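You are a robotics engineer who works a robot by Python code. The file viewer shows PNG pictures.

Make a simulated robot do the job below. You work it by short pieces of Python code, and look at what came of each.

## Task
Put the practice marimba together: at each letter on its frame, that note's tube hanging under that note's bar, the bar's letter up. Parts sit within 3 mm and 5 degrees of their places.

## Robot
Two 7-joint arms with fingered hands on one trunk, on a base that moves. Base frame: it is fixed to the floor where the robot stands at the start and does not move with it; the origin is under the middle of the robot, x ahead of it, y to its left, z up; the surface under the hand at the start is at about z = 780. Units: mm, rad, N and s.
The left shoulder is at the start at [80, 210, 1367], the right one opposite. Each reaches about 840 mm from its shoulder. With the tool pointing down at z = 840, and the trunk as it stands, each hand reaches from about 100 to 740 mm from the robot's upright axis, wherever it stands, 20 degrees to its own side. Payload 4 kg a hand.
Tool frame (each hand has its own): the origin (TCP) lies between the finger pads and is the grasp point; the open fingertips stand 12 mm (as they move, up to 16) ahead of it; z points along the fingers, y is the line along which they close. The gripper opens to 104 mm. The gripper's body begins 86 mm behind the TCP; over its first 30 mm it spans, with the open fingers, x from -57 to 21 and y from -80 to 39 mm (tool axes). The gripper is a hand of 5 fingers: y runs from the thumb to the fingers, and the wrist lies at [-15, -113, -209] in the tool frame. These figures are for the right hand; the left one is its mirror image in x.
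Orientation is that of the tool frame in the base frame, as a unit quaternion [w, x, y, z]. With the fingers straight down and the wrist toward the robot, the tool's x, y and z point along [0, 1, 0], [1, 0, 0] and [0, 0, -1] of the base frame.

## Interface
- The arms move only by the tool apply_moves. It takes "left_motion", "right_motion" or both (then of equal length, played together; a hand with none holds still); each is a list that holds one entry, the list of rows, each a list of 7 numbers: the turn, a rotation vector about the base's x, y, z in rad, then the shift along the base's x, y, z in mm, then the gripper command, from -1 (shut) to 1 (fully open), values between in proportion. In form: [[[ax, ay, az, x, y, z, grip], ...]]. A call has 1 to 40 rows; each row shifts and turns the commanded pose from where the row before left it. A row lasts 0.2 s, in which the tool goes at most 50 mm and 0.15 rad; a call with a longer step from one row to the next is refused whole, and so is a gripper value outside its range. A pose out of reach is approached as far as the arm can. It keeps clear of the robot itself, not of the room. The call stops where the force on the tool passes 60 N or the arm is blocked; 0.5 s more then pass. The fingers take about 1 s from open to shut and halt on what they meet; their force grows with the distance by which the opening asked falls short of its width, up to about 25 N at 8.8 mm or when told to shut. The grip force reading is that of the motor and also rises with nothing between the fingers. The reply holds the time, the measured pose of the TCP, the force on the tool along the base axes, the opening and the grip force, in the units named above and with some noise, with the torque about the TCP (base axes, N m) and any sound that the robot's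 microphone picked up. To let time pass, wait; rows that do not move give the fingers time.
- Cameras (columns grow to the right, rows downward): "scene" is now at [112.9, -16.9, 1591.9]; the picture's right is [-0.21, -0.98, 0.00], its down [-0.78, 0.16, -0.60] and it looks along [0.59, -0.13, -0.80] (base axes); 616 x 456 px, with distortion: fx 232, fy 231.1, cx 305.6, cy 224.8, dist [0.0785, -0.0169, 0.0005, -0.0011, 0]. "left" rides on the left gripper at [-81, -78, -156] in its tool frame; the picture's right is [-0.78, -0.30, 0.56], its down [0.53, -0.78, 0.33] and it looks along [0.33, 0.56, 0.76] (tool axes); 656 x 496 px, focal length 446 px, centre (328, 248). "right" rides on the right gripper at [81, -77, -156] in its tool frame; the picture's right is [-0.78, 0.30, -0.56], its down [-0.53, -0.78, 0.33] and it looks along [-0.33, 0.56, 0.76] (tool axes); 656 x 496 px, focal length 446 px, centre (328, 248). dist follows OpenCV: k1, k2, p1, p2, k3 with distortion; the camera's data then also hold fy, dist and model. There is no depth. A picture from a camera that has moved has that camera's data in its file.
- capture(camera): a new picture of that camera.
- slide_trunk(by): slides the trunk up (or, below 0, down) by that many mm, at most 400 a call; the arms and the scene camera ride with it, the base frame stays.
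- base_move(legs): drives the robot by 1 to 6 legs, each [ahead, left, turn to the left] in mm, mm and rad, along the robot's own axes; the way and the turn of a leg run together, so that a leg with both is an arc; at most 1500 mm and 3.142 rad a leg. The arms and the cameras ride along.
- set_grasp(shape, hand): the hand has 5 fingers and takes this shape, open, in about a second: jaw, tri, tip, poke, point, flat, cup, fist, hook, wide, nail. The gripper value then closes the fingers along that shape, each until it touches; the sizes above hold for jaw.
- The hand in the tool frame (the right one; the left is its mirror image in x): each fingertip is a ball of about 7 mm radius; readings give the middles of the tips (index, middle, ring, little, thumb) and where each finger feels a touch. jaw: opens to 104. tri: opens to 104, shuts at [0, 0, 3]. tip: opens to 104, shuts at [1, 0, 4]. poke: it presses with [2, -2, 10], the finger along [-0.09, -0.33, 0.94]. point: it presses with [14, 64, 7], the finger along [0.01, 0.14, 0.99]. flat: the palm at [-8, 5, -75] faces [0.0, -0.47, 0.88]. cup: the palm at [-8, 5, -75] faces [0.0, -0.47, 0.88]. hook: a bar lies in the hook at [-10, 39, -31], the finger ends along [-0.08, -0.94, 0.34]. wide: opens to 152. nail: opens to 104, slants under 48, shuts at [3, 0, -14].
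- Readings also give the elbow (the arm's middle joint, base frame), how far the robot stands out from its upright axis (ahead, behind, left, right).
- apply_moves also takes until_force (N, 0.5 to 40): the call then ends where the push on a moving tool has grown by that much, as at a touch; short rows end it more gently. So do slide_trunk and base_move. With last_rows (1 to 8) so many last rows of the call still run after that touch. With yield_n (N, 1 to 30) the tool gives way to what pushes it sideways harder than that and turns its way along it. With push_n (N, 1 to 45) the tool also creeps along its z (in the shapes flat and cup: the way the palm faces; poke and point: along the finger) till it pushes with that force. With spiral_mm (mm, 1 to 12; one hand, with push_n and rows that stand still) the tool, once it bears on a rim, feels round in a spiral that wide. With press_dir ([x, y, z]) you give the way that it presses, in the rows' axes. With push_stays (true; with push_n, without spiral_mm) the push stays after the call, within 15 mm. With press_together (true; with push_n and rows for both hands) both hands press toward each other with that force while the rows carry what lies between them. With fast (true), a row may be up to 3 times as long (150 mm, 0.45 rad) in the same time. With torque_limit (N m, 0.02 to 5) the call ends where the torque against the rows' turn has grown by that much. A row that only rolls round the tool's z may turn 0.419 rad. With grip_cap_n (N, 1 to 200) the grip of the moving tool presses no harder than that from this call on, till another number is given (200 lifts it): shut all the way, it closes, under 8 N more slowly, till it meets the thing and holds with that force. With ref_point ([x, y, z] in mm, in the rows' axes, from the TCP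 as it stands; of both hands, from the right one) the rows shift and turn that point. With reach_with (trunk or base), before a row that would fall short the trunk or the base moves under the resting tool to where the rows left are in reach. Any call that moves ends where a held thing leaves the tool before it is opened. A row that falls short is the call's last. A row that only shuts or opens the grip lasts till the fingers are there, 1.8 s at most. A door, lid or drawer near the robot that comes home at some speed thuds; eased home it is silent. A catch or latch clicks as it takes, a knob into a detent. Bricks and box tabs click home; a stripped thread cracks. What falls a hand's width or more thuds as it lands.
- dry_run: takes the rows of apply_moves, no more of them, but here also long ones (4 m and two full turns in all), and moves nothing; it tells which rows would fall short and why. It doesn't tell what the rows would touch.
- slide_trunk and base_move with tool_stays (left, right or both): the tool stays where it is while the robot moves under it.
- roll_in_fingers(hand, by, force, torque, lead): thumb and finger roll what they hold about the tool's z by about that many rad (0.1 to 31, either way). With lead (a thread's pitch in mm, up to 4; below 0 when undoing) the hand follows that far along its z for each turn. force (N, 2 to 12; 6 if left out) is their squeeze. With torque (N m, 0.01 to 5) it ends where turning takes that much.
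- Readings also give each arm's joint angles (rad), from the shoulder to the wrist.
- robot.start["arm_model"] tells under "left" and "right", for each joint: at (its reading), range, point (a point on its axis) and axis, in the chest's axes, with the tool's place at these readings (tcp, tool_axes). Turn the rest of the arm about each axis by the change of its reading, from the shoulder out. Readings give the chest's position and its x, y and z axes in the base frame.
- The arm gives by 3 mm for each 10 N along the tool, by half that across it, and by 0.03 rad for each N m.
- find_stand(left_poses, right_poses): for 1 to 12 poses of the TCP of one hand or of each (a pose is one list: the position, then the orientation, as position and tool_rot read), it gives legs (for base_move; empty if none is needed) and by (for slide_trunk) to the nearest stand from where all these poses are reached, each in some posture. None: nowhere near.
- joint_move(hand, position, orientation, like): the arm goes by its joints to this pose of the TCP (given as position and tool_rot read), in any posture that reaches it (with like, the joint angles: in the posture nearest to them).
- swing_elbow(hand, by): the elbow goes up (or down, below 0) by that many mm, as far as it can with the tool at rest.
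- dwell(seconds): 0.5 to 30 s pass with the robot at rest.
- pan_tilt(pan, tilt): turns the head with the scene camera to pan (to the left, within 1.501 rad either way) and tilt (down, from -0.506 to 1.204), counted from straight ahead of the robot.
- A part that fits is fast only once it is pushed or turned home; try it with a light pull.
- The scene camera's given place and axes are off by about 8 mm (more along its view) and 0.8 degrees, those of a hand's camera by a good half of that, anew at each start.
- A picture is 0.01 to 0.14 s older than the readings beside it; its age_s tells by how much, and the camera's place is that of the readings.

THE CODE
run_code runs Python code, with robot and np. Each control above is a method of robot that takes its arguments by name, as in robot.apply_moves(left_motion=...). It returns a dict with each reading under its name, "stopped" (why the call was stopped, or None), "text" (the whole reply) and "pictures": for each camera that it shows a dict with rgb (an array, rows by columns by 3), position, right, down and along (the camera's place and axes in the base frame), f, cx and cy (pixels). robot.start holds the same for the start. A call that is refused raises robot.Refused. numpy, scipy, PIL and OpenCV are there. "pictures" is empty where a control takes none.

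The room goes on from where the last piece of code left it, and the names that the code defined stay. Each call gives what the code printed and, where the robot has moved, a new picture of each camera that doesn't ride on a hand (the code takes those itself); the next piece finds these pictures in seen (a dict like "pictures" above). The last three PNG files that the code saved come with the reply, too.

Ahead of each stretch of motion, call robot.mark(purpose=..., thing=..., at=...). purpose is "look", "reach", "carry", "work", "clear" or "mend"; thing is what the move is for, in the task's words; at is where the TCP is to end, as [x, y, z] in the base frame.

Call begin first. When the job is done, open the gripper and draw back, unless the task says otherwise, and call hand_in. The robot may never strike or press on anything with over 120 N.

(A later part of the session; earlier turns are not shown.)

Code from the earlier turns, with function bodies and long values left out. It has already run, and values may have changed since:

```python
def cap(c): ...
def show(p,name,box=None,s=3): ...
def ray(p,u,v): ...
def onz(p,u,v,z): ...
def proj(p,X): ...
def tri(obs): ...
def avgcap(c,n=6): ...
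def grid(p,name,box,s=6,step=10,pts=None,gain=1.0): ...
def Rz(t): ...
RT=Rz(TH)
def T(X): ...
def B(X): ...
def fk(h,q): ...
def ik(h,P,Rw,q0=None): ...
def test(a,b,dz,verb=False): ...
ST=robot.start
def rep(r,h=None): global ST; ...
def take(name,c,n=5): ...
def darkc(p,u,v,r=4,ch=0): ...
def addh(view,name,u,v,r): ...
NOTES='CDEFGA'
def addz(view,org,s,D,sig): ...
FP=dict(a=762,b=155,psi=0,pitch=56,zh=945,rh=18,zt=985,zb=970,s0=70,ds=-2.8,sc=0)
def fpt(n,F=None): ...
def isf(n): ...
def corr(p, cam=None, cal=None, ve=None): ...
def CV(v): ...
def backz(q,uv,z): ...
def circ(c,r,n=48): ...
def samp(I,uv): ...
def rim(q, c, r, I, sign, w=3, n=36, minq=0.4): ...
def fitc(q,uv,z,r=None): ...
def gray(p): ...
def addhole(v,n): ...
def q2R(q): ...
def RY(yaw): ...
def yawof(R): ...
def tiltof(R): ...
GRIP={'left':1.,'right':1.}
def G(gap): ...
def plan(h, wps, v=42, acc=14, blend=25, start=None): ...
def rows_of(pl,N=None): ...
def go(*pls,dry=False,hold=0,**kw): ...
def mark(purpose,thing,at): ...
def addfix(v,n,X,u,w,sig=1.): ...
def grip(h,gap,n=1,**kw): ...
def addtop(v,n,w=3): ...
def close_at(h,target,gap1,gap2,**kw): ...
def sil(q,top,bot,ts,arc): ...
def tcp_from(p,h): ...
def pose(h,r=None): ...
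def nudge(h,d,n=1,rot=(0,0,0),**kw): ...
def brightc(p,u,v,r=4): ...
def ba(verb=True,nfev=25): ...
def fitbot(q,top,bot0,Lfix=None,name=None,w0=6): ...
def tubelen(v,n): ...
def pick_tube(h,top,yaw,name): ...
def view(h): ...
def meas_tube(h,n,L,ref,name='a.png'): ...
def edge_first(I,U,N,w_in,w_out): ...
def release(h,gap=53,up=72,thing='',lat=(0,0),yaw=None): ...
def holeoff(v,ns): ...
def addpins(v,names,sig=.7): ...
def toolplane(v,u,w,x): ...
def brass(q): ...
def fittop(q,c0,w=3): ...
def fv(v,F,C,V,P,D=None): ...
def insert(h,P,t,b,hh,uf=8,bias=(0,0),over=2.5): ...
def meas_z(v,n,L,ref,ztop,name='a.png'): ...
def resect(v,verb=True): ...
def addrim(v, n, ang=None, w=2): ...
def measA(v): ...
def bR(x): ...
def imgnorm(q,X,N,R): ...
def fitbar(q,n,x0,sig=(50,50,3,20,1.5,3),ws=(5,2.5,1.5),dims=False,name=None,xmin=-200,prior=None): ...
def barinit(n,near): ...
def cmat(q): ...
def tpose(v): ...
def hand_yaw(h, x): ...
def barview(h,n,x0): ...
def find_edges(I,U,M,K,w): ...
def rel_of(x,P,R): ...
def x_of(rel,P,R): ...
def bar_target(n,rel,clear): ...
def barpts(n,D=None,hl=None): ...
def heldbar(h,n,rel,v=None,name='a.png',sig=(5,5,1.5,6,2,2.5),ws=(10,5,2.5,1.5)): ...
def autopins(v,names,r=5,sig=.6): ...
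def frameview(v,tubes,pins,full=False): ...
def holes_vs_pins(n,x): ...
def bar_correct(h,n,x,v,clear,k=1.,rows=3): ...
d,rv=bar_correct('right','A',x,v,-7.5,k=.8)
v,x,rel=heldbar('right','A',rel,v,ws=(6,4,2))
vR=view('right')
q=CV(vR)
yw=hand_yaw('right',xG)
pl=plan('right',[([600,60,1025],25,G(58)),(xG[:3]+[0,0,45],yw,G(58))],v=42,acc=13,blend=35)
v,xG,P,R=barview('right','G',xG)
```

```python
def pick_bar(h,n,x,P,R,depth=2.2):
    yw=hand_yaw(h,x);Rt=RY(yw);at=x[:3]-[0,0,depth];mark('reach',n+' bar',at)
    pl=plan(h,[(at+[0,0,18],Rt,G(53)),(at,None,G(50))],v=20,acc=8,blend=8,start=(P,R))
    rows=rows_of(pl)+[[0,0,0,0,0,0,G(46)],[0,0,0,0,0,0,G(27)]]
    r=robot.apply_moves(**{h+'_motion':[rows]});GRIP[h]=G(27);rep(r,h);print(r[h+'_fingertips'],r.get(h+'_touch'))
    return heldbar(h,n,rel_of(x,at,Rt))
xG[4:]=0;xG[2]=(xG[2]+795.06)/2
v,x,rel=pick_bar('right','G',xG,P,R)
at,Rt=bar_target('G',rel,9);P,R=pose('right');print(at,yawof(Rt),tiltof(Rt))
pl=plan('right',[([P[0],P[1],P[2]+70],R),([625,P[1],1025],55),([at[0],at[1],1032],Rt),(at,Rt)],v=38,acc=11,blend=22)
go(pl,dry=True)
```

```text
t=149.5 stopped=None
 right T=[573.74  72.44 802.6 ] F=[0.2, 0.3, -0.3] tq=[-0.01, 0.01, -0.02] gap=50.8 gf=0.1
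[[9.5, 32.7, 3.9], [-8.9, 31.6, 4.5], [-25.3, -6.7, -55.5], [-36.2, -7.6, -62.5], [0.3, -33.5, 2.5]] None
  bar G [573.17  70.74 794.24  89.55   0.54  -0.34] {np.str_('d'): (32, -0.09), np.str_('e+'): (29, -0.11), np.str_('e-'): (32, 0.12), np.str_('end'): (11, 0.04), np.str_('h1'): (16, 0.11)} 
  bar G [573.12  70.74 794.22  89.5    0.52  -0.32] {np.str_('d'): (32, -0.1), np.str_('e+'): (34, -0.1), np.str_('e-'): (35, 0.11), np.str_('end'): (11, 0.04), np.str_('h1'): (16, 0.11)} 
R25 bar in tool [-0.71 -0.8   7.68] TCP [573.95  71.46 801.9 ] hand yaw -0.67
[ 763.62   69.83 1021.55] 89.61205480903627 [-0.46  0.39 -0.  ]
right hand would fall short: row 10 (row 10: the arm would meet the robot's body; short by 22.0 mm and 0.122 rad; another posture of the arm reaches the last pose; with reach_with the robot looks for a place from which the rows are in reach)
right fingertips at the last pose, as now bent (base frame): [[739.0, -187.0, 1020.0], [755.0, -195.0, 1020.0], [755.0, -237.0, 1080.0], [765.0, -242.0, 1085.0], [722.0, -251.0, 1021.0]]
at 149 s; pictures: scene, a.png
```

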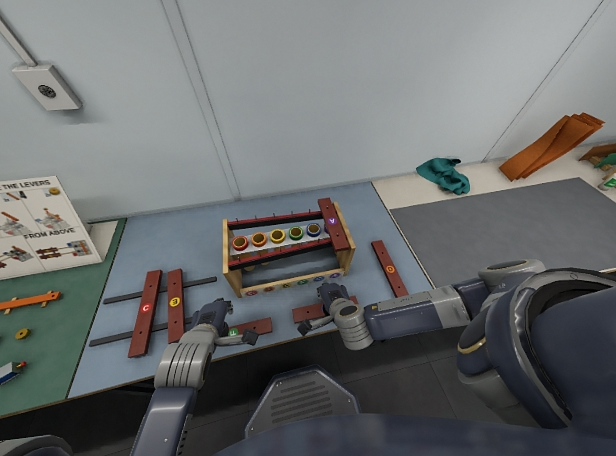

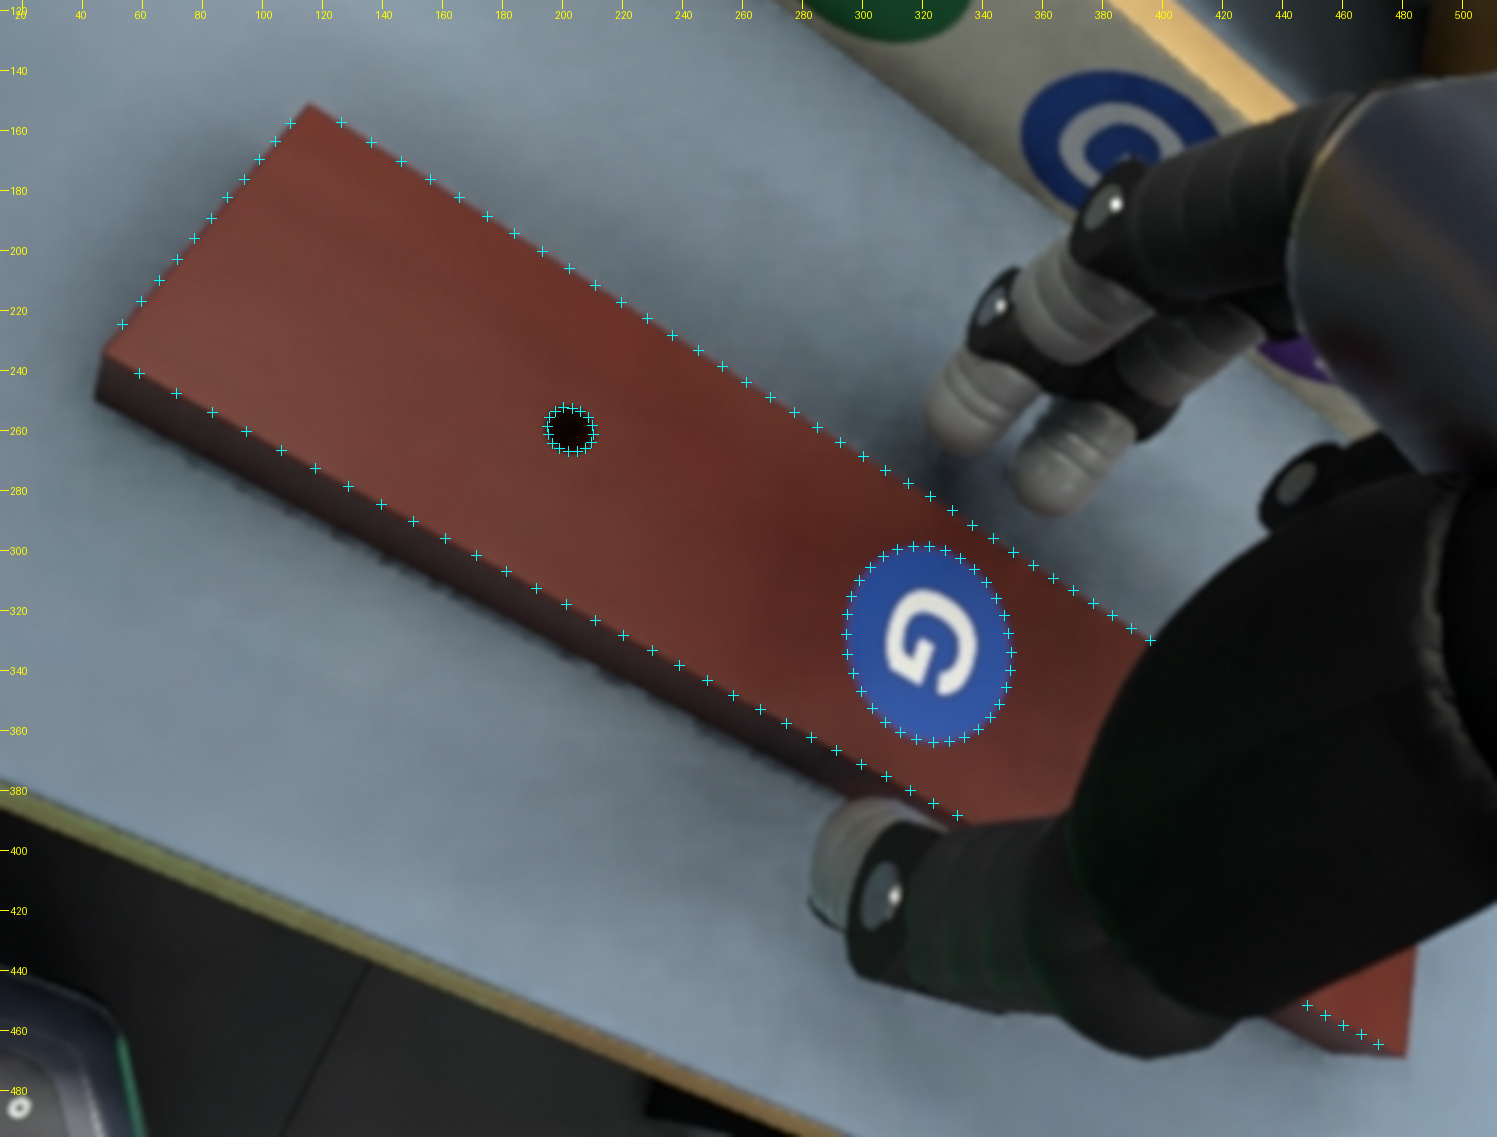

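```python
print(ST['text'])
GRIP['right']=G(50.8)
ch=T(np.array(ST['chest position']));Rc=RT.T@np.array(ST['chest axes']).T
def ikT(h,P,R,q0): 
    q,e=ik(h,Rc.T@(np.array(P)-ch),Rc.T@R,np.array(q0,float));return np.round(q,2).tolist(),round(e,1),Rc@fk(h,q)[2][3]+ch
for q0 in(ST['right_joint angles'],[0.26,-0.59,-0.34,1.86,-0.27,-0.66,0.12],[.8,-.1,-1.2,1.9,-.3,-.9,.6]):
    print(ikT('right',[573,71,792],RY(0),q0))
print(ch,T(ST['right_elbow']))
```

```text
time_s: 149.5
left_position: [659.9, 114.4, 864.8]
left_tool_rot: [-0.001, 0.828, 0.56, -0.001]
left_force: [-0.1, 0.1, 0.4]
left_torque: [0.0, 0.02, -0.01]
left_finger_gap: 58.5
left_grasp_force: 0.1
left_shape: tri
left_fingertips: [[-8.9, 35.8, 4.3], [9.1, 37.3, 2.6], [25.0, -7.2, -56.2], [35.7, -7.9, -61.1], [0.2, -37.9, 2.4]]
left_joint angles: [-0.122, -0.564, -0.113, 2.096, -0.239, -0.909, 0.298]
left_elbow: [312.0, 343.3, 1062.8]
right_position: [558.8, -148.9, 802.6]
right_tool_rot: [-0.002, 0.833, 0.554, -0.001]
right_force: [0.2, 0.3, -0.3]
right_torque: [-0.01, 0.01, -0.02]
right_finger_gap: 50.8
right_grasp_force: 0.1
right_shape: tri
right_fingertips: [[9.5, 32.7, 3.9], [-8.9, 31.6, 4.5], [-25.3, -6.7, -55.5], [-36.2, -7.6, -62.5], [0.3, -33.5, 2.5]]
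right_joint angles: [1.044, 0.857, -2.557, 1.857, -0.227, -1.173, 1.772]
right_elbow: [325.2, -367.3, 1124.8]
right hand out of reach, approached as far as the arm can: row 4 (row 4: joint 3 at its end (1 is at the shoulder); short by 5.0 mm and 0.0 rad)
right joints allow a turn about the tool's z of: [2.443, 0.0]
trunk travel left (down, up): [-683.0, 157.0]
robot x, y, heading: [310.6, 93.7, -0.399]
stands out: [388.0, 270.0, 288.0, 486.0]
chest position: [312.6, 91.1, 1306.5]
chest axes: [[0.9222, -0.3866, -0.0014], [0.3866, 0.9222, 0.0003], [0.0011, -0.0008, 1.0]]
head pan, tilt: [-0.208, 0.92]
([1.1, 0.81, -2.54, 1.81, -0.23, -1.13, 1.68], np.float64(5.0), array([ 421.57, -217.83, 1111.35]))
([0.28, -0.54, -0.38, 1.81, -0.29, -0.67, 0.14], np.float64(0.0), array([ 165.32,   32.83, 1058.26]))
([0.4, -0.57, -0.43, 1.81, -0.26, -0.65, 0.03], np.float64(0.0), array([ 165.34,   54.38, 1062.81]))
[ 255.3   202.09 1306.5 ] [ 439.56 -217.84 1124.8 ]
at 149 s; pictures: none, as the robot has not moved
```

```python
mark('reach','G bar',[573.2,71,792.3])
r=robot.slide_trunk(by=-10);rep(r)
v,x,P,R=barview('right','G',xG)
```

```text
t=150.3 stopped=None
 left T=[567.12 355.14 853.8 ] F=[-0.2, 0.0, -0.9] tq=[0.01, 0.02, 0.02] gap=58.5 gf=0.2
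 right T=[573.42  71.12 794.3 ] F=[-0.2, 0.1, 0.1] tq=[0.01, -0.01, 0.03] gap=51.5 gf=0.1
  bar G [572.93  72.26 794.38  89.53   0.45  -0.24] {np.str_('d'): (32, -0.11), np.str_('e+'): (30, -0.1), np.str_('e-'): (32, 0.1), np.str_('end'): (11, 0.04), np.str_('h1'): (16, 0.16)} 
R26 bar in tool [-0.6   0.12 -1.76] yaw diff 0.15 TCP [572.81  72.86 792.62]
at 150 s; pictures: scene, a.png
```

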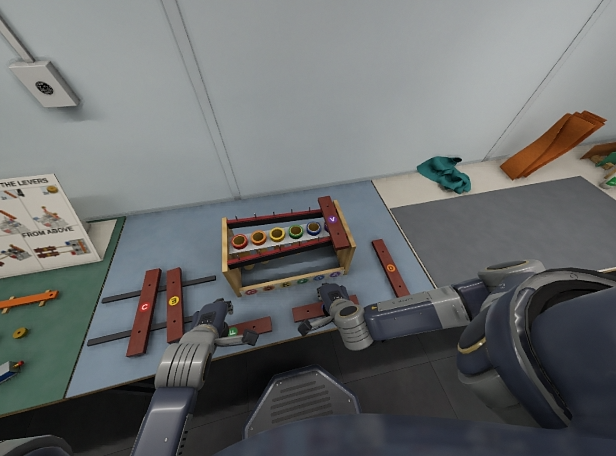

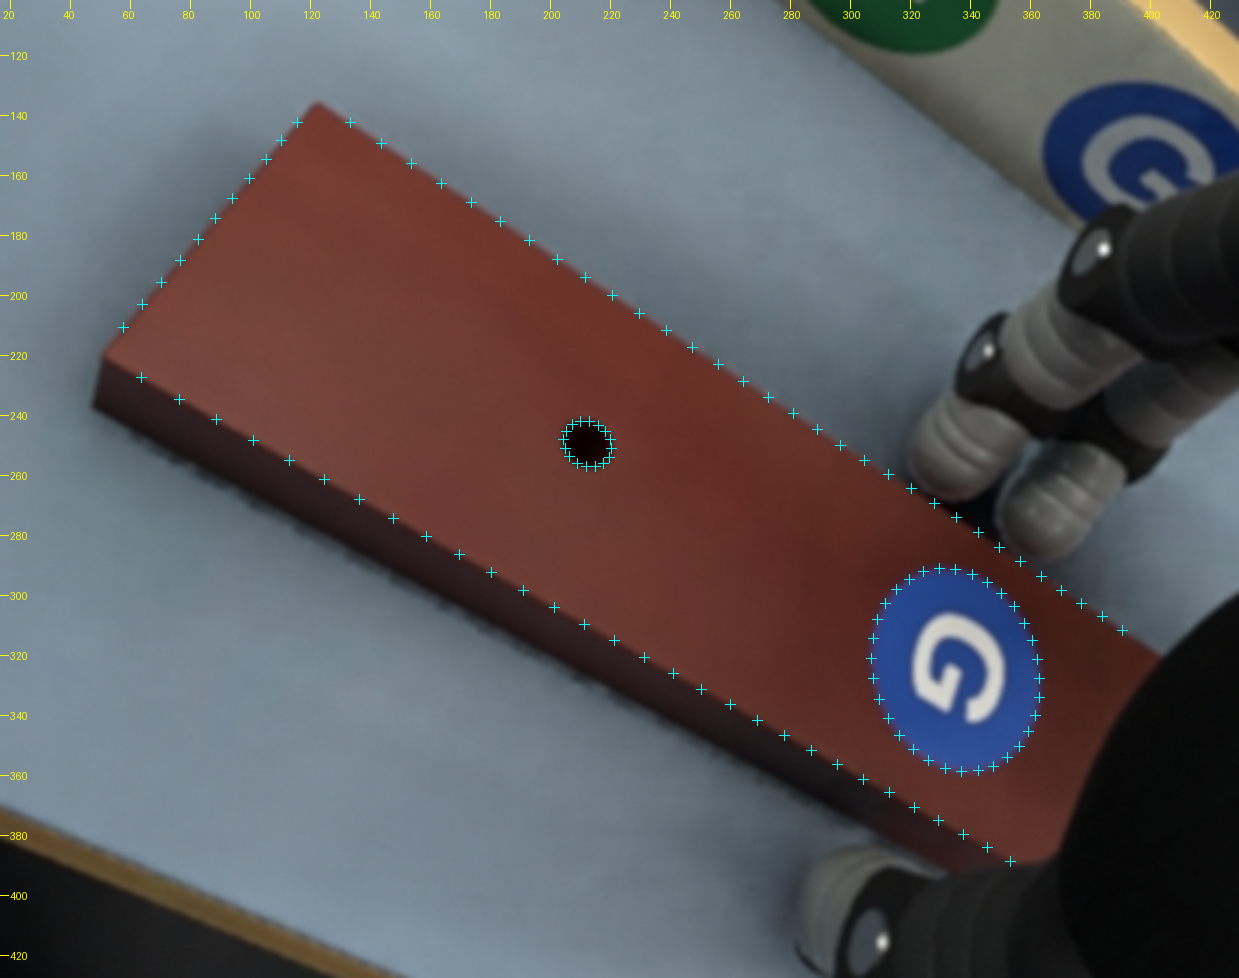

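```python
rel=rel_of(x,P,R);at,Rt=bar_target('G',rel,9);P,R=pose('right')
cands={}
for nm,w in dict(a=[([P[0],P[1],P[2]+60],R),([610,60,1020],20),([at[0],at[1],1032],Rt),(at,Rt)],
                 b=[([P[0],P[1],P[2]+50],R),([630,65,1020],8),([720,at[1],1032],55),([at[0],at[1],1030],Rt),(at,Rt)],
                 c=[([P[0],P[1],P[2]+50],R),([635,68,900],0),([645,68,1025],5),([at[0],at[1],1032],Rt),(at,Rt)]).items():
    cands[nm]=w;pl=plan('right',w,v=38,acc=11,blend=22);print(nm,pl['N']);r=go(pl,dry=True)
```

```text
a 19
every row is in reach
right fingertips at the last pose, as now bent (base frame): [[738.0, -190.0, 1009.0], [755.0, -197.0, 1009.0], [755.0, -240.0, 1069.0], [765.0, -245.0, 1075.0], [721.0, -255.0, 1010.0]]
b 20
every row is in reach
right fingertips at the last pose, as now bent (base frame): [[738.0, -190.0, 1009.0], [755.0, -197.0, 1009.0], [755.0, -240.0, 1069.0], [765.0, -245.0, 1075.0], [721.0, -256.0, 1010.0]]
c 21
every row is in reach
right fingertips at the last pose, as now bent (base frame): [[738.0, -191.0, 1009.0], [755.0, -197.0, 1009.0], [755.0, -240.0, 1069.0], [765.0, -245.0, 1075.0], [721.0, -256.0, 1010.0]]
at 150 s; pictures: scene
```

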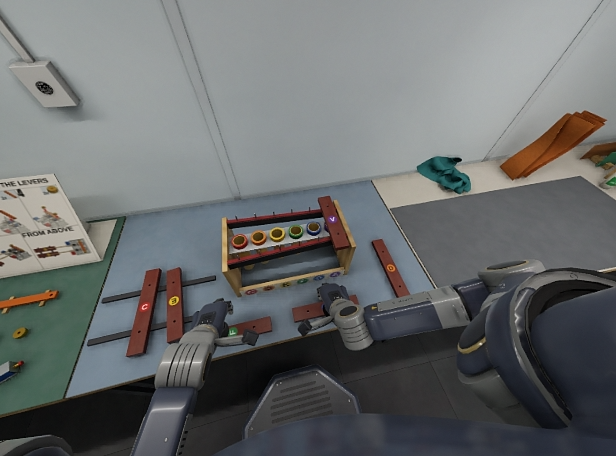

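```python
r=grip('right',27)
v,x,rel=heldbar('right','G',rel)
assert r['right_grasp_force']>10
at,Rt=bar_target('G',rel,9);P,R=pose('right');mark('carry','G bar',at-[0,0,28])
pl=plan('right',[([P[0],P[1],P[2]+60],R),([610,60,1022],20),([at[0],at[1],1032],Rt),(at,Rt)],v=38,acc=11,blend=22)
r=go(pl,dry=True)
if 'every row is in reach' in r['text']:
    r=go(pl,hold=1);v=view('right');frameview(v,'CDEF',['ptD','ptE','ptF','ptA'])
    v,x,rel=heldbar('right','G',rel,v);o=holes_vs_pins('G',x)
    q=CV(v);grid(q,'b.png',(0,0,656,496),2,20,gain=1.2,pts=np.r_[proj(q,[fpt(k+n) for k in('pt','qt') for n in NOTES])])
```

```text
t=151.4 stopped=None
 right T=[573.6   71.19 794.1 ] F=[0.1, 0.7, -0.4] tq=[0.01, 0.01, -0.01] gap=33.2 gf=23.0
   [[7.7, 24.7, 4.0], [-10.2, 25.2, 2.1], [-25.1, -7.2, -60.8], [-36.4, -8.0, -66.6], [-0.3, -24.3, 3.3]] ['right_touch: [[8.2, 19.4, 3.9], [-8.9, 20.1, 3.2], -, -, [-0.5, -20.0, 2.7]]']
  bar G [573.8   72.13 794.38  88.55   0.45  -0.16] {np.str_('d'): (32, -0.1), np.str_('e+'): (24, -0.16), np.str_('e-'): (32, 0.14), np.str_('end'): (11, 0.07), np.str_('h1'): (16, 0.09)} 
  bar G [573.73  72.14 794.39  88.46   0.5   -0.24] {np.str_('d'): (32, -0.1), np.str_('e+'): (31, -0.11), np.str_('e-'): (33, 0.11), np.str_('end'): (11, 0.04), np.str_('h1'): (16, 0.12)} 
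R27 bar in tool [-0.76  0.72 -2.02] TCP [573.01  72.9  792.38] hand yaw -0.63
every row is in reach
right fingertips at the last pose, as now bent (base frame): [[735.0, -199.0, 1009.0], [751.0, -205.0, 1010.0], [755.0, -240.0, 1074.0], [765.0, -245.0, 1079.0], [725.0, -247.0, 1010.0]]
t=156.2 stopped=None
 right T=[ 765.37   67.84 1012.6 ] F=[-0.6, -0.4, -1.4] tq=[-0.01, -0.02, -0.03] gap=33.5 gf=17.9
   right yaw 90.87 tilt [-0.03, 0.24] q [0.717, 1.422, -1.649, 1.281, 2.046, -1.155, -1.18]
   ["right joints allow a turn about the tool's z of: [0.698, -1.92]"]
  rim tC2 [0.86 2.01] 28;  rim tD2 [0.96 1.83] 39;  rim tE2 [1.03 1.7 ] 36;  rim tF2 [0.97 1.02] 16;
  pins [('ptD', [1.9, -0.4], 141), ('ptE', [2.3, -0.7], 165), ('ptF', [3.3, -0.8], 189), ('ptA', [4.3, -1.3], 191)]
  rim tC2 [0.2  0.41] 26;  rim tD2 [0.21 0.33] 30;  rim tE2 [0.17 0.3 ] 31;  rim tF2 [ 0.08 -0.3 ] 16;
  pins [('ptD', [0.1, 0.3], 141), ('ptE', [0.2, 0.0], 165), ('ptF', [0.8, 0.1], 189), ('ptA', [1.7, -0.4], 221)]
resect R28 [-1.13  0.23 -0.55 -1.21 -0.16  0.33] n 74 []
  bar G [ 765.95   68.12 1012.14  181.26    0.33   -0.32] {np.str_('d'): (32, -0.11), np.str_('e+'): (24, -0.11), np.str_('e-'): (31, 0.13), np.str_('end'): (11, 0.06), np.str_('h1'): (16, 0.24)} 
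  bar G [ 765.95   68.11 1012.14  181.25    0.33   -0.3 ] {np.str_('d'): (32, -0.11), np.str_('e+'): (29, -0.11), np.str_('e-'): (31, 0.1), np.str_('end'): (11, 0.06), np.str_('h1'): (16, 0.24)} 
R28 bar in tool [-0.87  0.65 -1.66] TCP [ 765.09   67.45 1010.49] hand yaw 90.82
near hole-pin [ 1.77 -2.24  6.94] far hole-pin [1.74 0.71 7.6 ] yaw err 1.47 pitch 0.33 roll -0.30
at 156 s; pictures: scene, a.png, b.png
```

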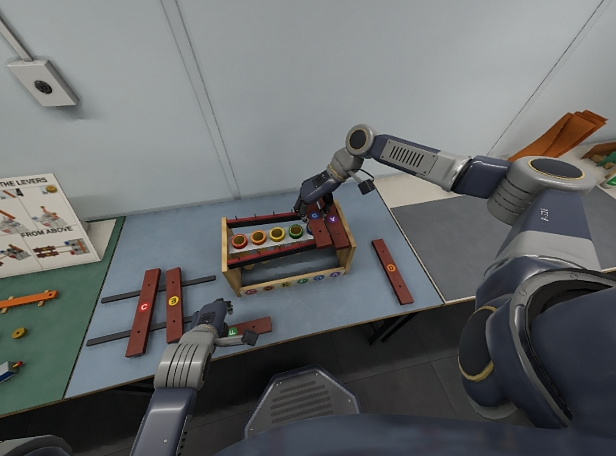

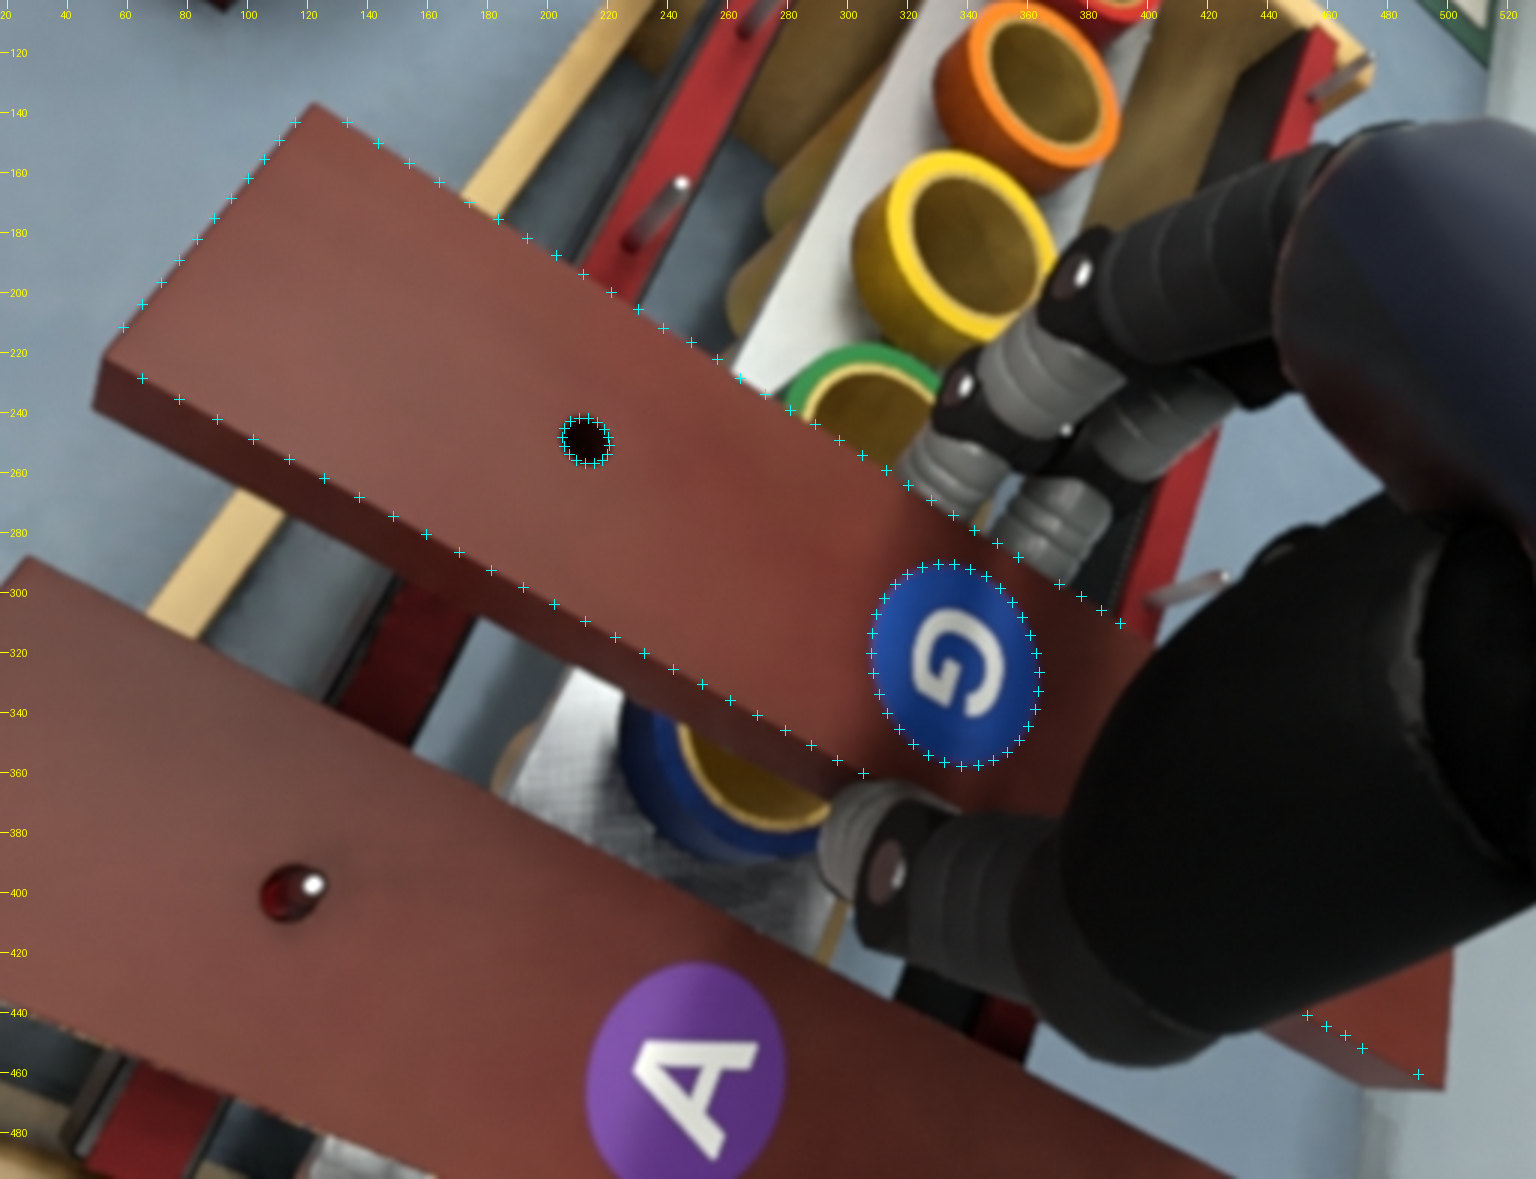

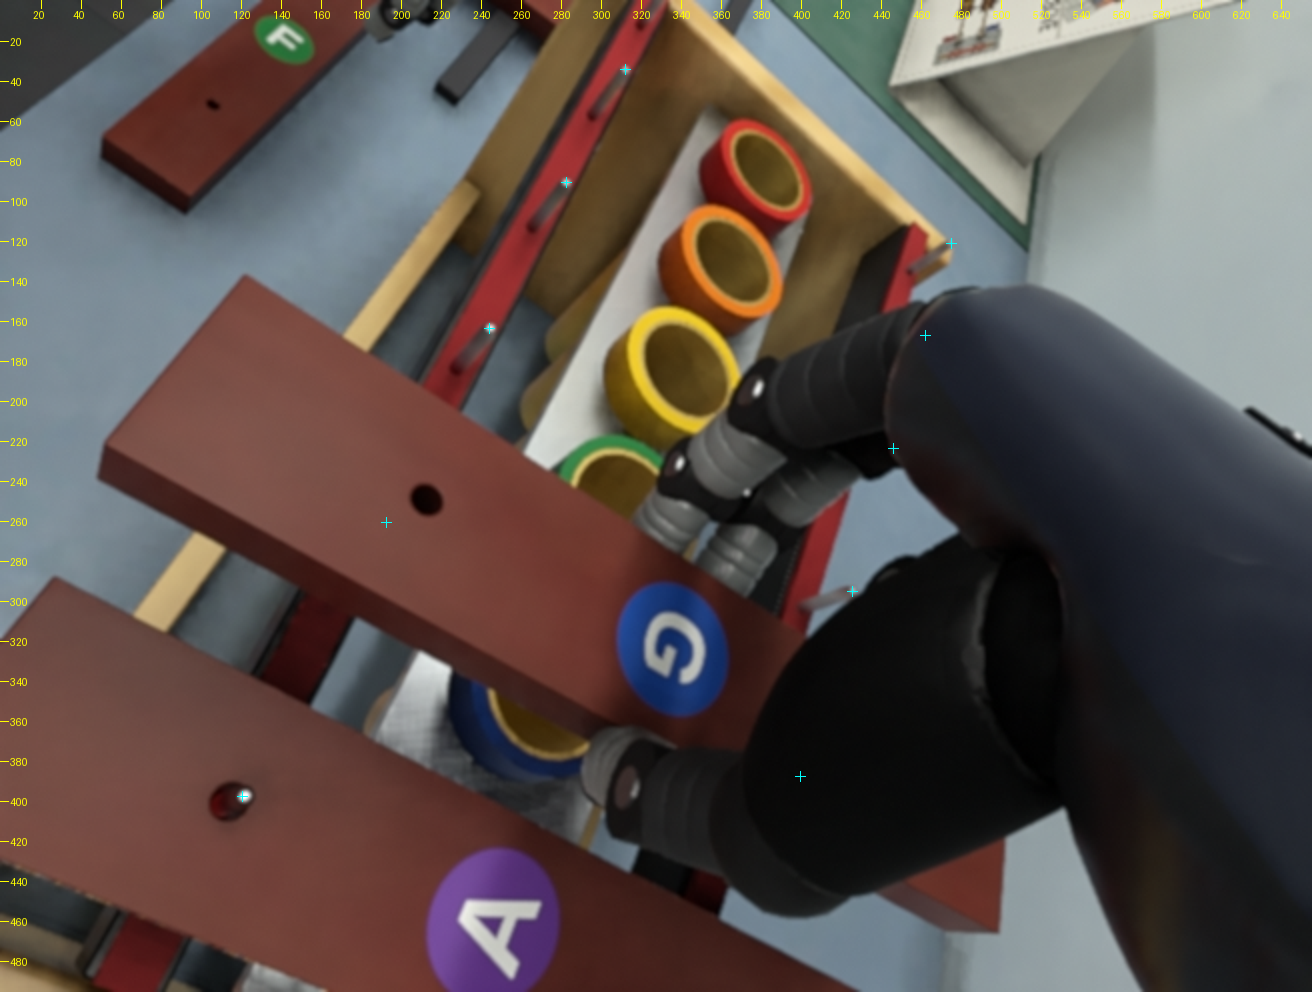

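```python
VSIG=np.array([1,1,1,1.8,1.8,1.8])
frameview(v,'CDEFG',['ptD','ptE','ptF','ptA'],full=True)
v,x,rel=heldbar('right','G',rel,v,ws=(3,2),name=None);o=holes_vs_pins('G',x)
d,rv=bar_correct('right','G',x,v,2.5,k=.9)
r=nudge('right',d,3,rv)
v=view('right');frameview(v,'CDEFG',['ptD','ptE','ptF','ptA'])
v,x,rel=heldbar('right','G',rel,v,ws=(4,2));o=holes_vs_pins('G',x)
```

```text
rim tC2 [0.12 0.33] 25;  rim tD2 [0.14 0.27] 31;  rim tE2 [0.12 0.22] 32;  rim tF2 [ 0.02 -0.39] 16;  rim tG2 [0.   0.22] 16;
  pins [('ptD', [-0.0, 0.2], 141), ('ptE', [0.1, -0.0], 165), ('ptF', [0.6, 0.0], 189), ('ptA', [1.4, -0.3], 221)]
  rim tC2 [0.15 0.31] 26;  rim tD2 [0.14 0.3 ] 34;  rim tE2 [0.13 0.24] 33;  rim tF2 [ 0.02 -0.36] 16;  rim tG2 [0.01 0.18] 15;
  pins [('ptD', [-0.0, 0.2], 141), ('ptE', [0.1, -0.1], 165), ('ptF', [0.6, -0.1], 189), ('ptA', [1.2, -0.3], 221)]
resect R28 [-1.16  0.07 -0.7  -1.9   0.05  0.11] n 92 []
cost 187.9 3085
{'a': (764.69, 0.42), 'b': (153.05, 0.28), 'psi': (-0.004, 0.0009), 'pitch': (55.95, 0.06), 'zh': (944.38, 0.78), 'rh': (18.79, 0.03), 'zt': (989.68, 0.76), 'zb': (970.25, 0.79), 's0': (69.78, 0.12), 'ds': (-3.09, 0.03), 'sc': (0.0, 1.0), 'rt': (16.29, 0.03), 'drt': (-0.29, 0.04), 'drh': (-0.34, 0.07)}
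scene [-1.65  7.75 -8.9   5.77  4.02 -1.51] [1.74 2.33 1.37 2.83 2.09 1.6 ]
left [-4.48  0.21 -3.45  0.48  4.71 -2.76] [0.49 0.46 0.75 1.2  1.14 0.98]
right [-2.82  3.2   7.81 -5.24 -0.81  2.12] [0.49 0.46 0.72 1.03 1.06 0.97]
[('L2', 'qtD', [-0.2, 2.0])]
  bar G [ 765.93   68.19 1012.07  181.2     0.37   -0.25] {np.str_('d'): (32, -0.11), np.str_('e+'): (24, -0.12), np.str_('e-'): (30, 0.11), np.str_('end'): (5, 1.87), np.str_('h1'): (16, 0.25)} 
  bar G [ 765.91   68.15 1012.11  181.2     0.33   -0.24] {np.str_('d'): (32, -0.11), np.str_('e+'): (29, -0.12), np.str_('e-'): (31, 0.11), np.str_('end'): (11, 0.06), np.str_('h1'): (16, 0.25)} 
R28 bar in tool [-0.68  0.72 -1.34] TCP [ 765.24   67.43 1010.77] hand yaw 90.79
near hole-pin [ 1.6  -2.35  7.1 ] far hole-pin [1.69 0.52 7.77] yaw err 1.43 pitch 0.33 roll -0.24
correct [-1.44  0.87 -4.93] [-0.15  0.26 -1.43]
t=157.0 stopped=None
 right T=[ 762.84   68.76 1007.6 ] F=[-0.5, 0.1, -2.3] tq=[-0.04, 0.0, 0.0] gap=33.5 gf=18.1
  rim tC2 [0.61 0.39] 27;  rim tD2 [0.6  0.28] 36;  rim tE2 [0.63 0.11] 32;  rim tF2 [ 0.52 -0.32] 16;  rim tG2 [ 0.52 -0.15] 14;
  pins [('ptD', [0.8, 0.6], 157), ('ptE', [0.9, 0.5], 170), ('ptF', [0.9, 0.3], 194), ('ptA', [1.2, 0.7], 231)]
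  rim tC2 [0.04 0.24] 28;  rim tD2 [0.13 0.21] 34;  rim tE2 [0.14 0.15] 31;  rim tF2 [ 0.01 -0.22] 16;  rim tG2 [-0.    0.12] 14;
  pins [('ptD', [0.2, 0.3], 157), ('ptE', [0.2, 0.1], 170), ('ptF', [0.2, -0.3], 194), ('ptA', [0.6, -0.7], 231)]
resect R29 [-0.35 -0.37  0.29 -0.18  0.12 -0.82] n 91 []
  bar G [ 764.34   69.91 1008.08  179.95    0.08   -0.07] {np.str_('d'): (32, -0.05), np.str_('e+'): (24, -0.12), np.str_('e-'): (29, 0.08), np.str_('end'): (5, 2.08), np.str_('h1'): (16, 0.25)} 
  bar G [ 764.31   69.84 1008.14  179.89    0.11   -0.08] {np.str_('d'): (32, -0.05), np.str_('e+'): (31, -0.11), np.str_('e-'): (31, 0.1), np.str_('end'): (11, 0.05), np.str_('h1'): (16, 0.23)} 
R29 bar in tool [-0.65  0.71 -1.34] TCP [ 763.64   69.13 1006.81] hand yaw 89.53
near hole-pin [-0.08  0.62  3.35] far hole-pin [0.04 0.86 3.57] yaw err 0.12 pitch 0.11 roll -0.08
at 157 s; pictures: scene, a.png
```

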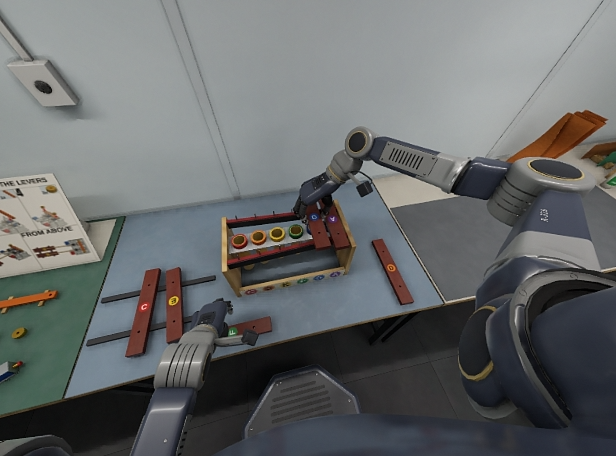

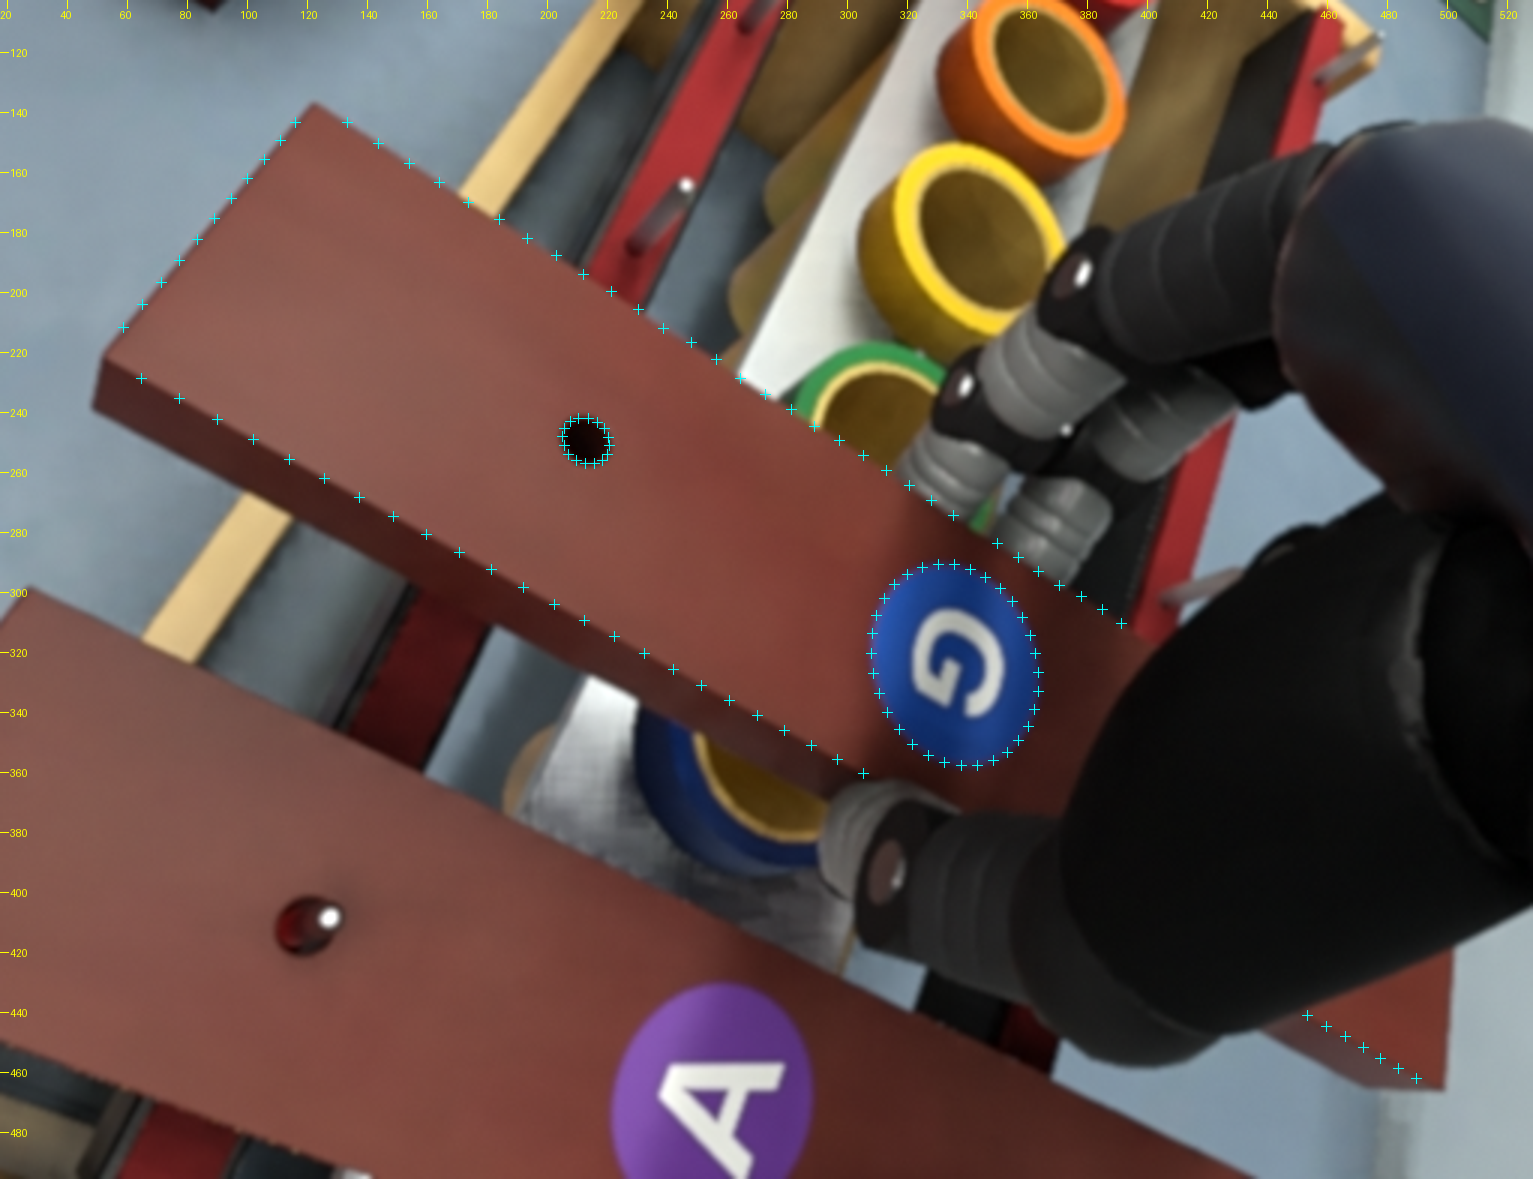

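```python
def seat_bar(h,n,x,v,rel,tubes,pins,pins2=None):
    d,rv=bar_correct(h,n,x,v,-7.5,k=.8)
    r=nudge(h,d,4,rv*[0,0,1],until_force=4)
    v=view(h);frameview(v,tubes,pins);v,x,rel=heldbar(h,n,rel,v,ws=(6,4,2));o=holes_vs_pins(n,x)
    if r['stopped'] or max(o['pt'][2],o['qt'][2])>-4.5: print('NOT ON');return v,x,rel,False
    r=nudge(h,[0,0,-(x[2]-15-FP['zb'])-2.0],4,until_force=5)
    v=view(h);frameview(v,tubes,pins2 or pins);v,x,rel=heldbar(h,n,rel,v,ws=(6,4,2));o=holes_vs_pins(n,x);print('underside - felt',x[2]-15-FP['zb'],r.get(h+'_touch'))
    return v,x,rel,True
v,x,rel,ok=seat_bar('right','G',x,v,rel,'CDEF',['ptD','ptE','ptF','ptA'],['ptE','ptF','ptA'])
```

```text
correct [  0.03  -0.58 -10.96] [-0.05  0.09 -0.12]
t=158.2 stopped=None
 right T=[763.11  68.11 999.3 ] F=[-0.6, -0.3, -1.4] tq=[-0.04, -0.01, 0.0] gap=33.5 gf=18.3
  rim tC2 [-0.4   0.97] 20;  rim tD2 [0.13 1.89] 39;  rim tE2 [0.31 1.58] 38;  rim tF2 [0.34 1.25] 18;
  pins [('ptD', [1.0, -1.6], 155), ('ptE', [1.3, -1.8], 161), ('ptF', [1.7, -2.3], 185), ('ptA', [2.6, -2.5], 226)]
  rim tC2 [0.28 0.57] 29;  rim tD2 [0.2  0.41] 37;  rim tE2 [0.2  0.07] 35;  rim tF2 [ 0.1  -0.19] 19;
  pins [('ptD', [0.3, 0.1], 155), ('ptE', [0.3, 0.1], 161), ('ptF', [0.2, -0.1], 185), ('ptA', [0.2, 0.2], 226)]
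resect R30 [-0.74  0.6  -0.2  -1.41  0.64  0.28] n 85 []
  bar G [764.86  68.55 998.32 179.84   0.06  -0.1 ] {np.str_('d'): (32, -0.04), np.str_('e+'): (24, -0.11), np.str_('e-'): (27, 0.03), np.str_('end'): (4, 1.97), np.str_('h1'): (16, 0.22)} 
  bar G [764.82  68.48 998.4  179.8    0.05  -0.07] {np.str_('d'): (32, -0.03), np.str_('e+'): (29, -0.1), np.str_('e-'): (28, 0.05), np.str_('end'): (11, 0.06), np.str_('h1'): (16, 0.15)} 
R30 bar in tool [-0.63  0.73 -1.36] TCP [764.18  67.75 997.06] hand yaw 89.54
near hole-pin [ 0.42 -0.67 -6.32] far hole-pin [ 0.54 -0.6  -6.22] yaw err 0.03 pitch 0.05 roll -0.07
t=159.3 stopped=None
 right T=[764.43  67.78 984.5 ] F=[0.2, 0.3, 0.1] tq=[0.0, 0.0, 0.02] gap=33.5 gf=18.1
  rim tC2 [-0.01  3.  ] 27;  rim tD2 [-0.06  2.45] 38;  rim tE2 [0.02 2.07] 35;  rim tF2 [0.02 1.65] 22;
  pins [('ptE', [0.9, -3.0], 160), ('ptF', [1.2, -3.2], 188), ('ptA', [1.2, -3.1], 212)]
  rim tC2 [0.23 0.68] 32;  rim tD2 [0.12 0.46] 36;  rim tE2 [0.12 0.14] 34;  rim tF2 [ 0.13 -0.04] 23;
  pins [('ptE', [0.1, 0.0], 160), ('ptF', [0.3, -0.0], 188), ('ptA', [0.4, 0.0], 212)]
resect R31 [-0.34  0.68  0.38 -2.6  -0.51 -0.47] n 86 []
  bar G [765.03  68.31 984.28 179.61   0.58  -0.55] {np.str_('d'): (32, -0.04), np.str_('e+'): (24, -0.13), np.str_('e-'): (26, 0.09), np.str_('end'): (5, 2.0), np.str_('h1'): (13, -0.05)} 
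  bar G [765.01  68.26 984.33 179.58   0.6   -0.53] {np.str_('d'): (32, -0.04), np.str_('e+'): (30, -0.11), np.str_('e-'): (28, 0.04), np.str_('end'): (11, 0.06), np.str_('h1'): (14, -0.06)} 
R31 bar in tool [-0.51  0.72 -1.49] TCP [764.48  67.53 982.85] hand yaw 89.49
near hole-pin [  0.75  -0.54 -20.94] far hole-pin [  0.86  -0.92 -19.74] yaw err -0.19 pitch 0.60 roll -0.53
underside - felt -0.9131712886420473 [[8.8, 19.5, 3.9], [-9.2, 20.5, 4.2], None, None, [0.4, -20.0, 2.5]]
at 159 s; pictures: scene, a.png
```

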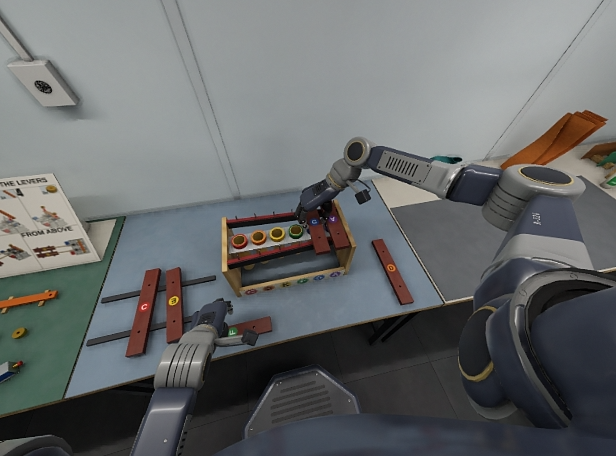

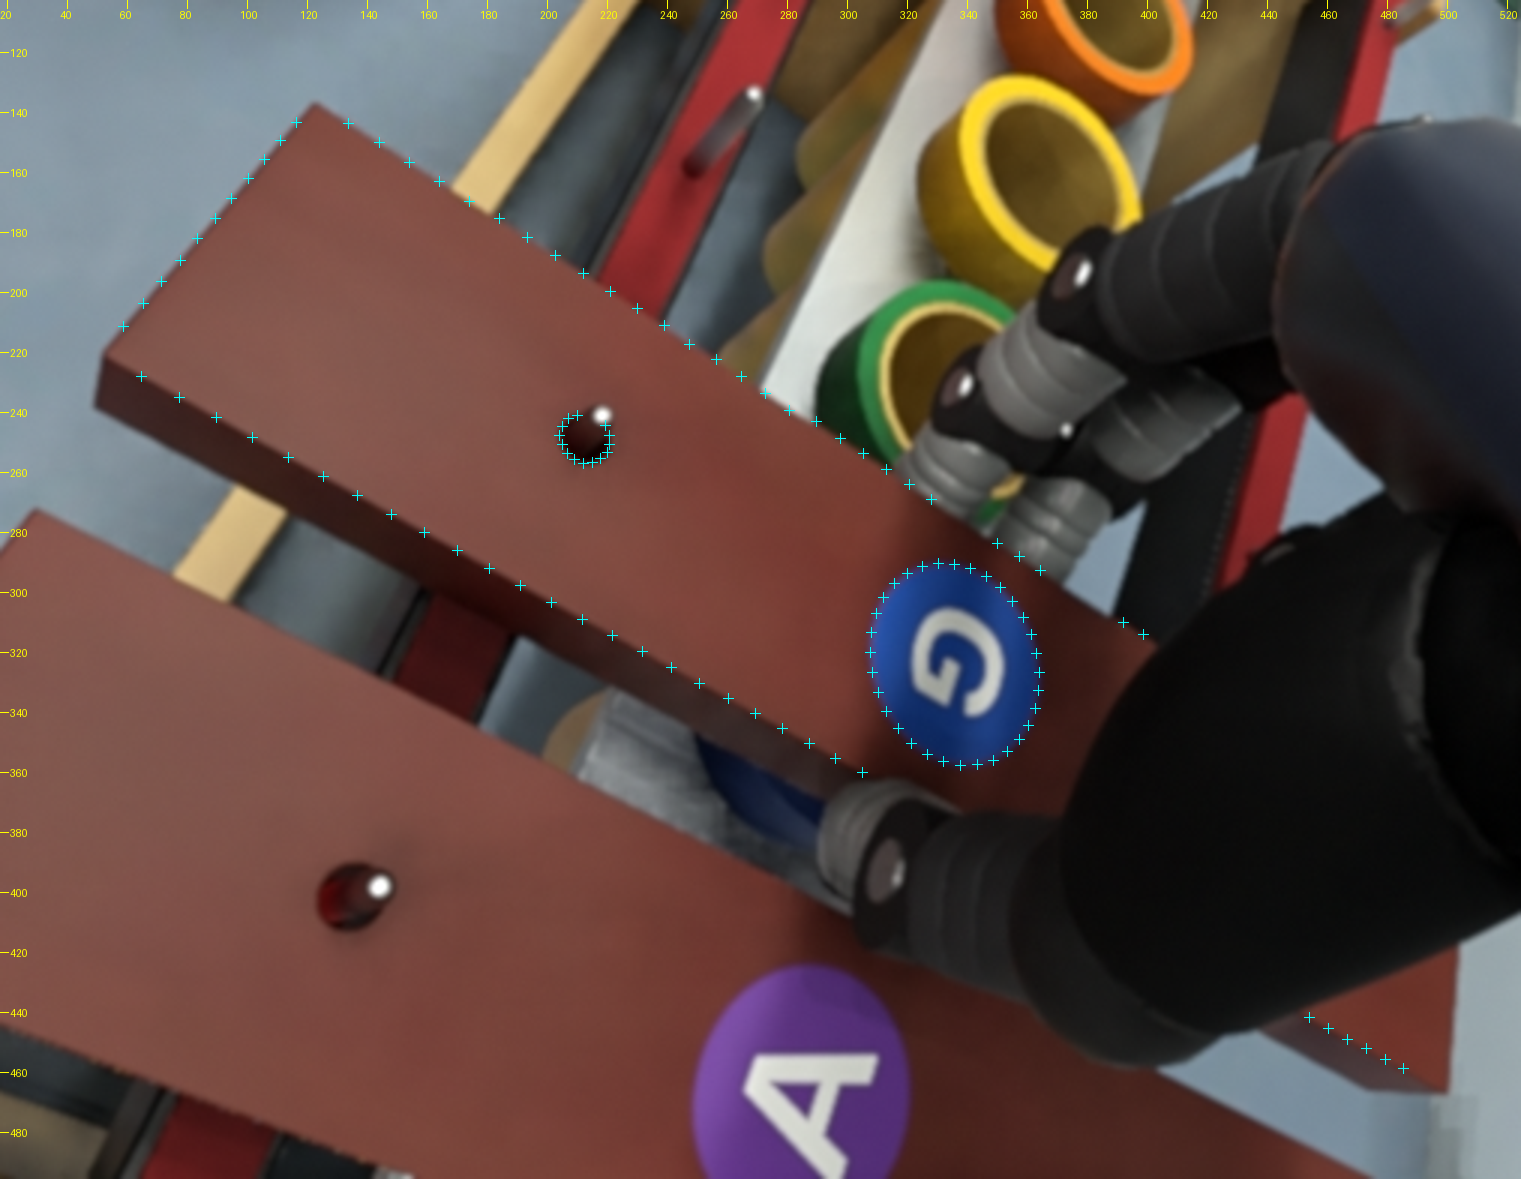

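```python
def release_bar(h,n,away,up=55):
    P,R=pose(h);mark('clear',n+' bar',P+[0,away*1.2,up])
    def row(d,g): return [0,0,0,*map(float,B(np.array(d,float))),G(g)]
    rows=[row([0,0,0],40.5),row([0,away*1.2,1],44),row([0,0,3],44),row([0,0,8],45)]
    rest=up-12;rows+=[row([0,0,rest*k],g) for k,g in((.35,49),(.42,53),(.23,56))]
    r=robot.apply_moves(**{h+'_motion':[rows]});GRIP[h]=G(56);rep(r,h);return r
r=release_bar('right','G',+1)
vR=view('right');q=CV(vR);grid(q,'b.png',(0,0,656,496),2,20,gain=1.2,pts=proj(q,[fpt(k+n) for k in('pt','qt') for n in NOTES]))
xD=barinit('D',2);yw=hand_yaw('right',xD);print(xD,yw)
pl=plan('right',[([675,-150,1025],yw,G(58)),(xD[:3]+[0,0,50],yw,G(58))],v=42,acc=13,blend=35)
r=go(pl,dry=True)
pl2=plan('right',[([675,-150,1025],yw,G(58)),(xD[:3]+[0,0,50],yw,G(58)),(xD[:3]+[0,0,-4],yw,G(58)),(xD[:3]+[0,0,50],yw),([690,-130,1030],yw),([764,237,1035],90),([764,237,980],90)],v=48,acc=25,blend=10)
print(pl2['N']);r=go(pl2,dry=True)
```

```text
t=161.8 stopped=None
 right T=[ 763.55   69.15 1036.9 ] F=[-0.1, -0.1, 0.9] tq=[0.01, 0.01, -0.02] gap=55.4 gf=0.1
[ 655.01 -183.4   794.93  179.21    0.      0.  ] 89.20522978532381
every row is in reach
right fingertips at the last pose, as now bent (base frame): [[544.0, -382.0, 843.0], [560.0, -389.0, 843.0], [559.0, -434.0, 903.0], [568.0, -439.0, 909.0], [524.0, -451.0, 844.0]]
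26
every row is in reach
right fingertips at the last pose, as now bent (base frame): [[803.0, -34.0, 977.0], [819.0, -41.0, 977.0], [818.0, -86.0, 1037.0], [828.0, -91.0, 1043.0], [784.0, -103.0, 978.0]]
at 162 s; pictures: scene, b.png
```

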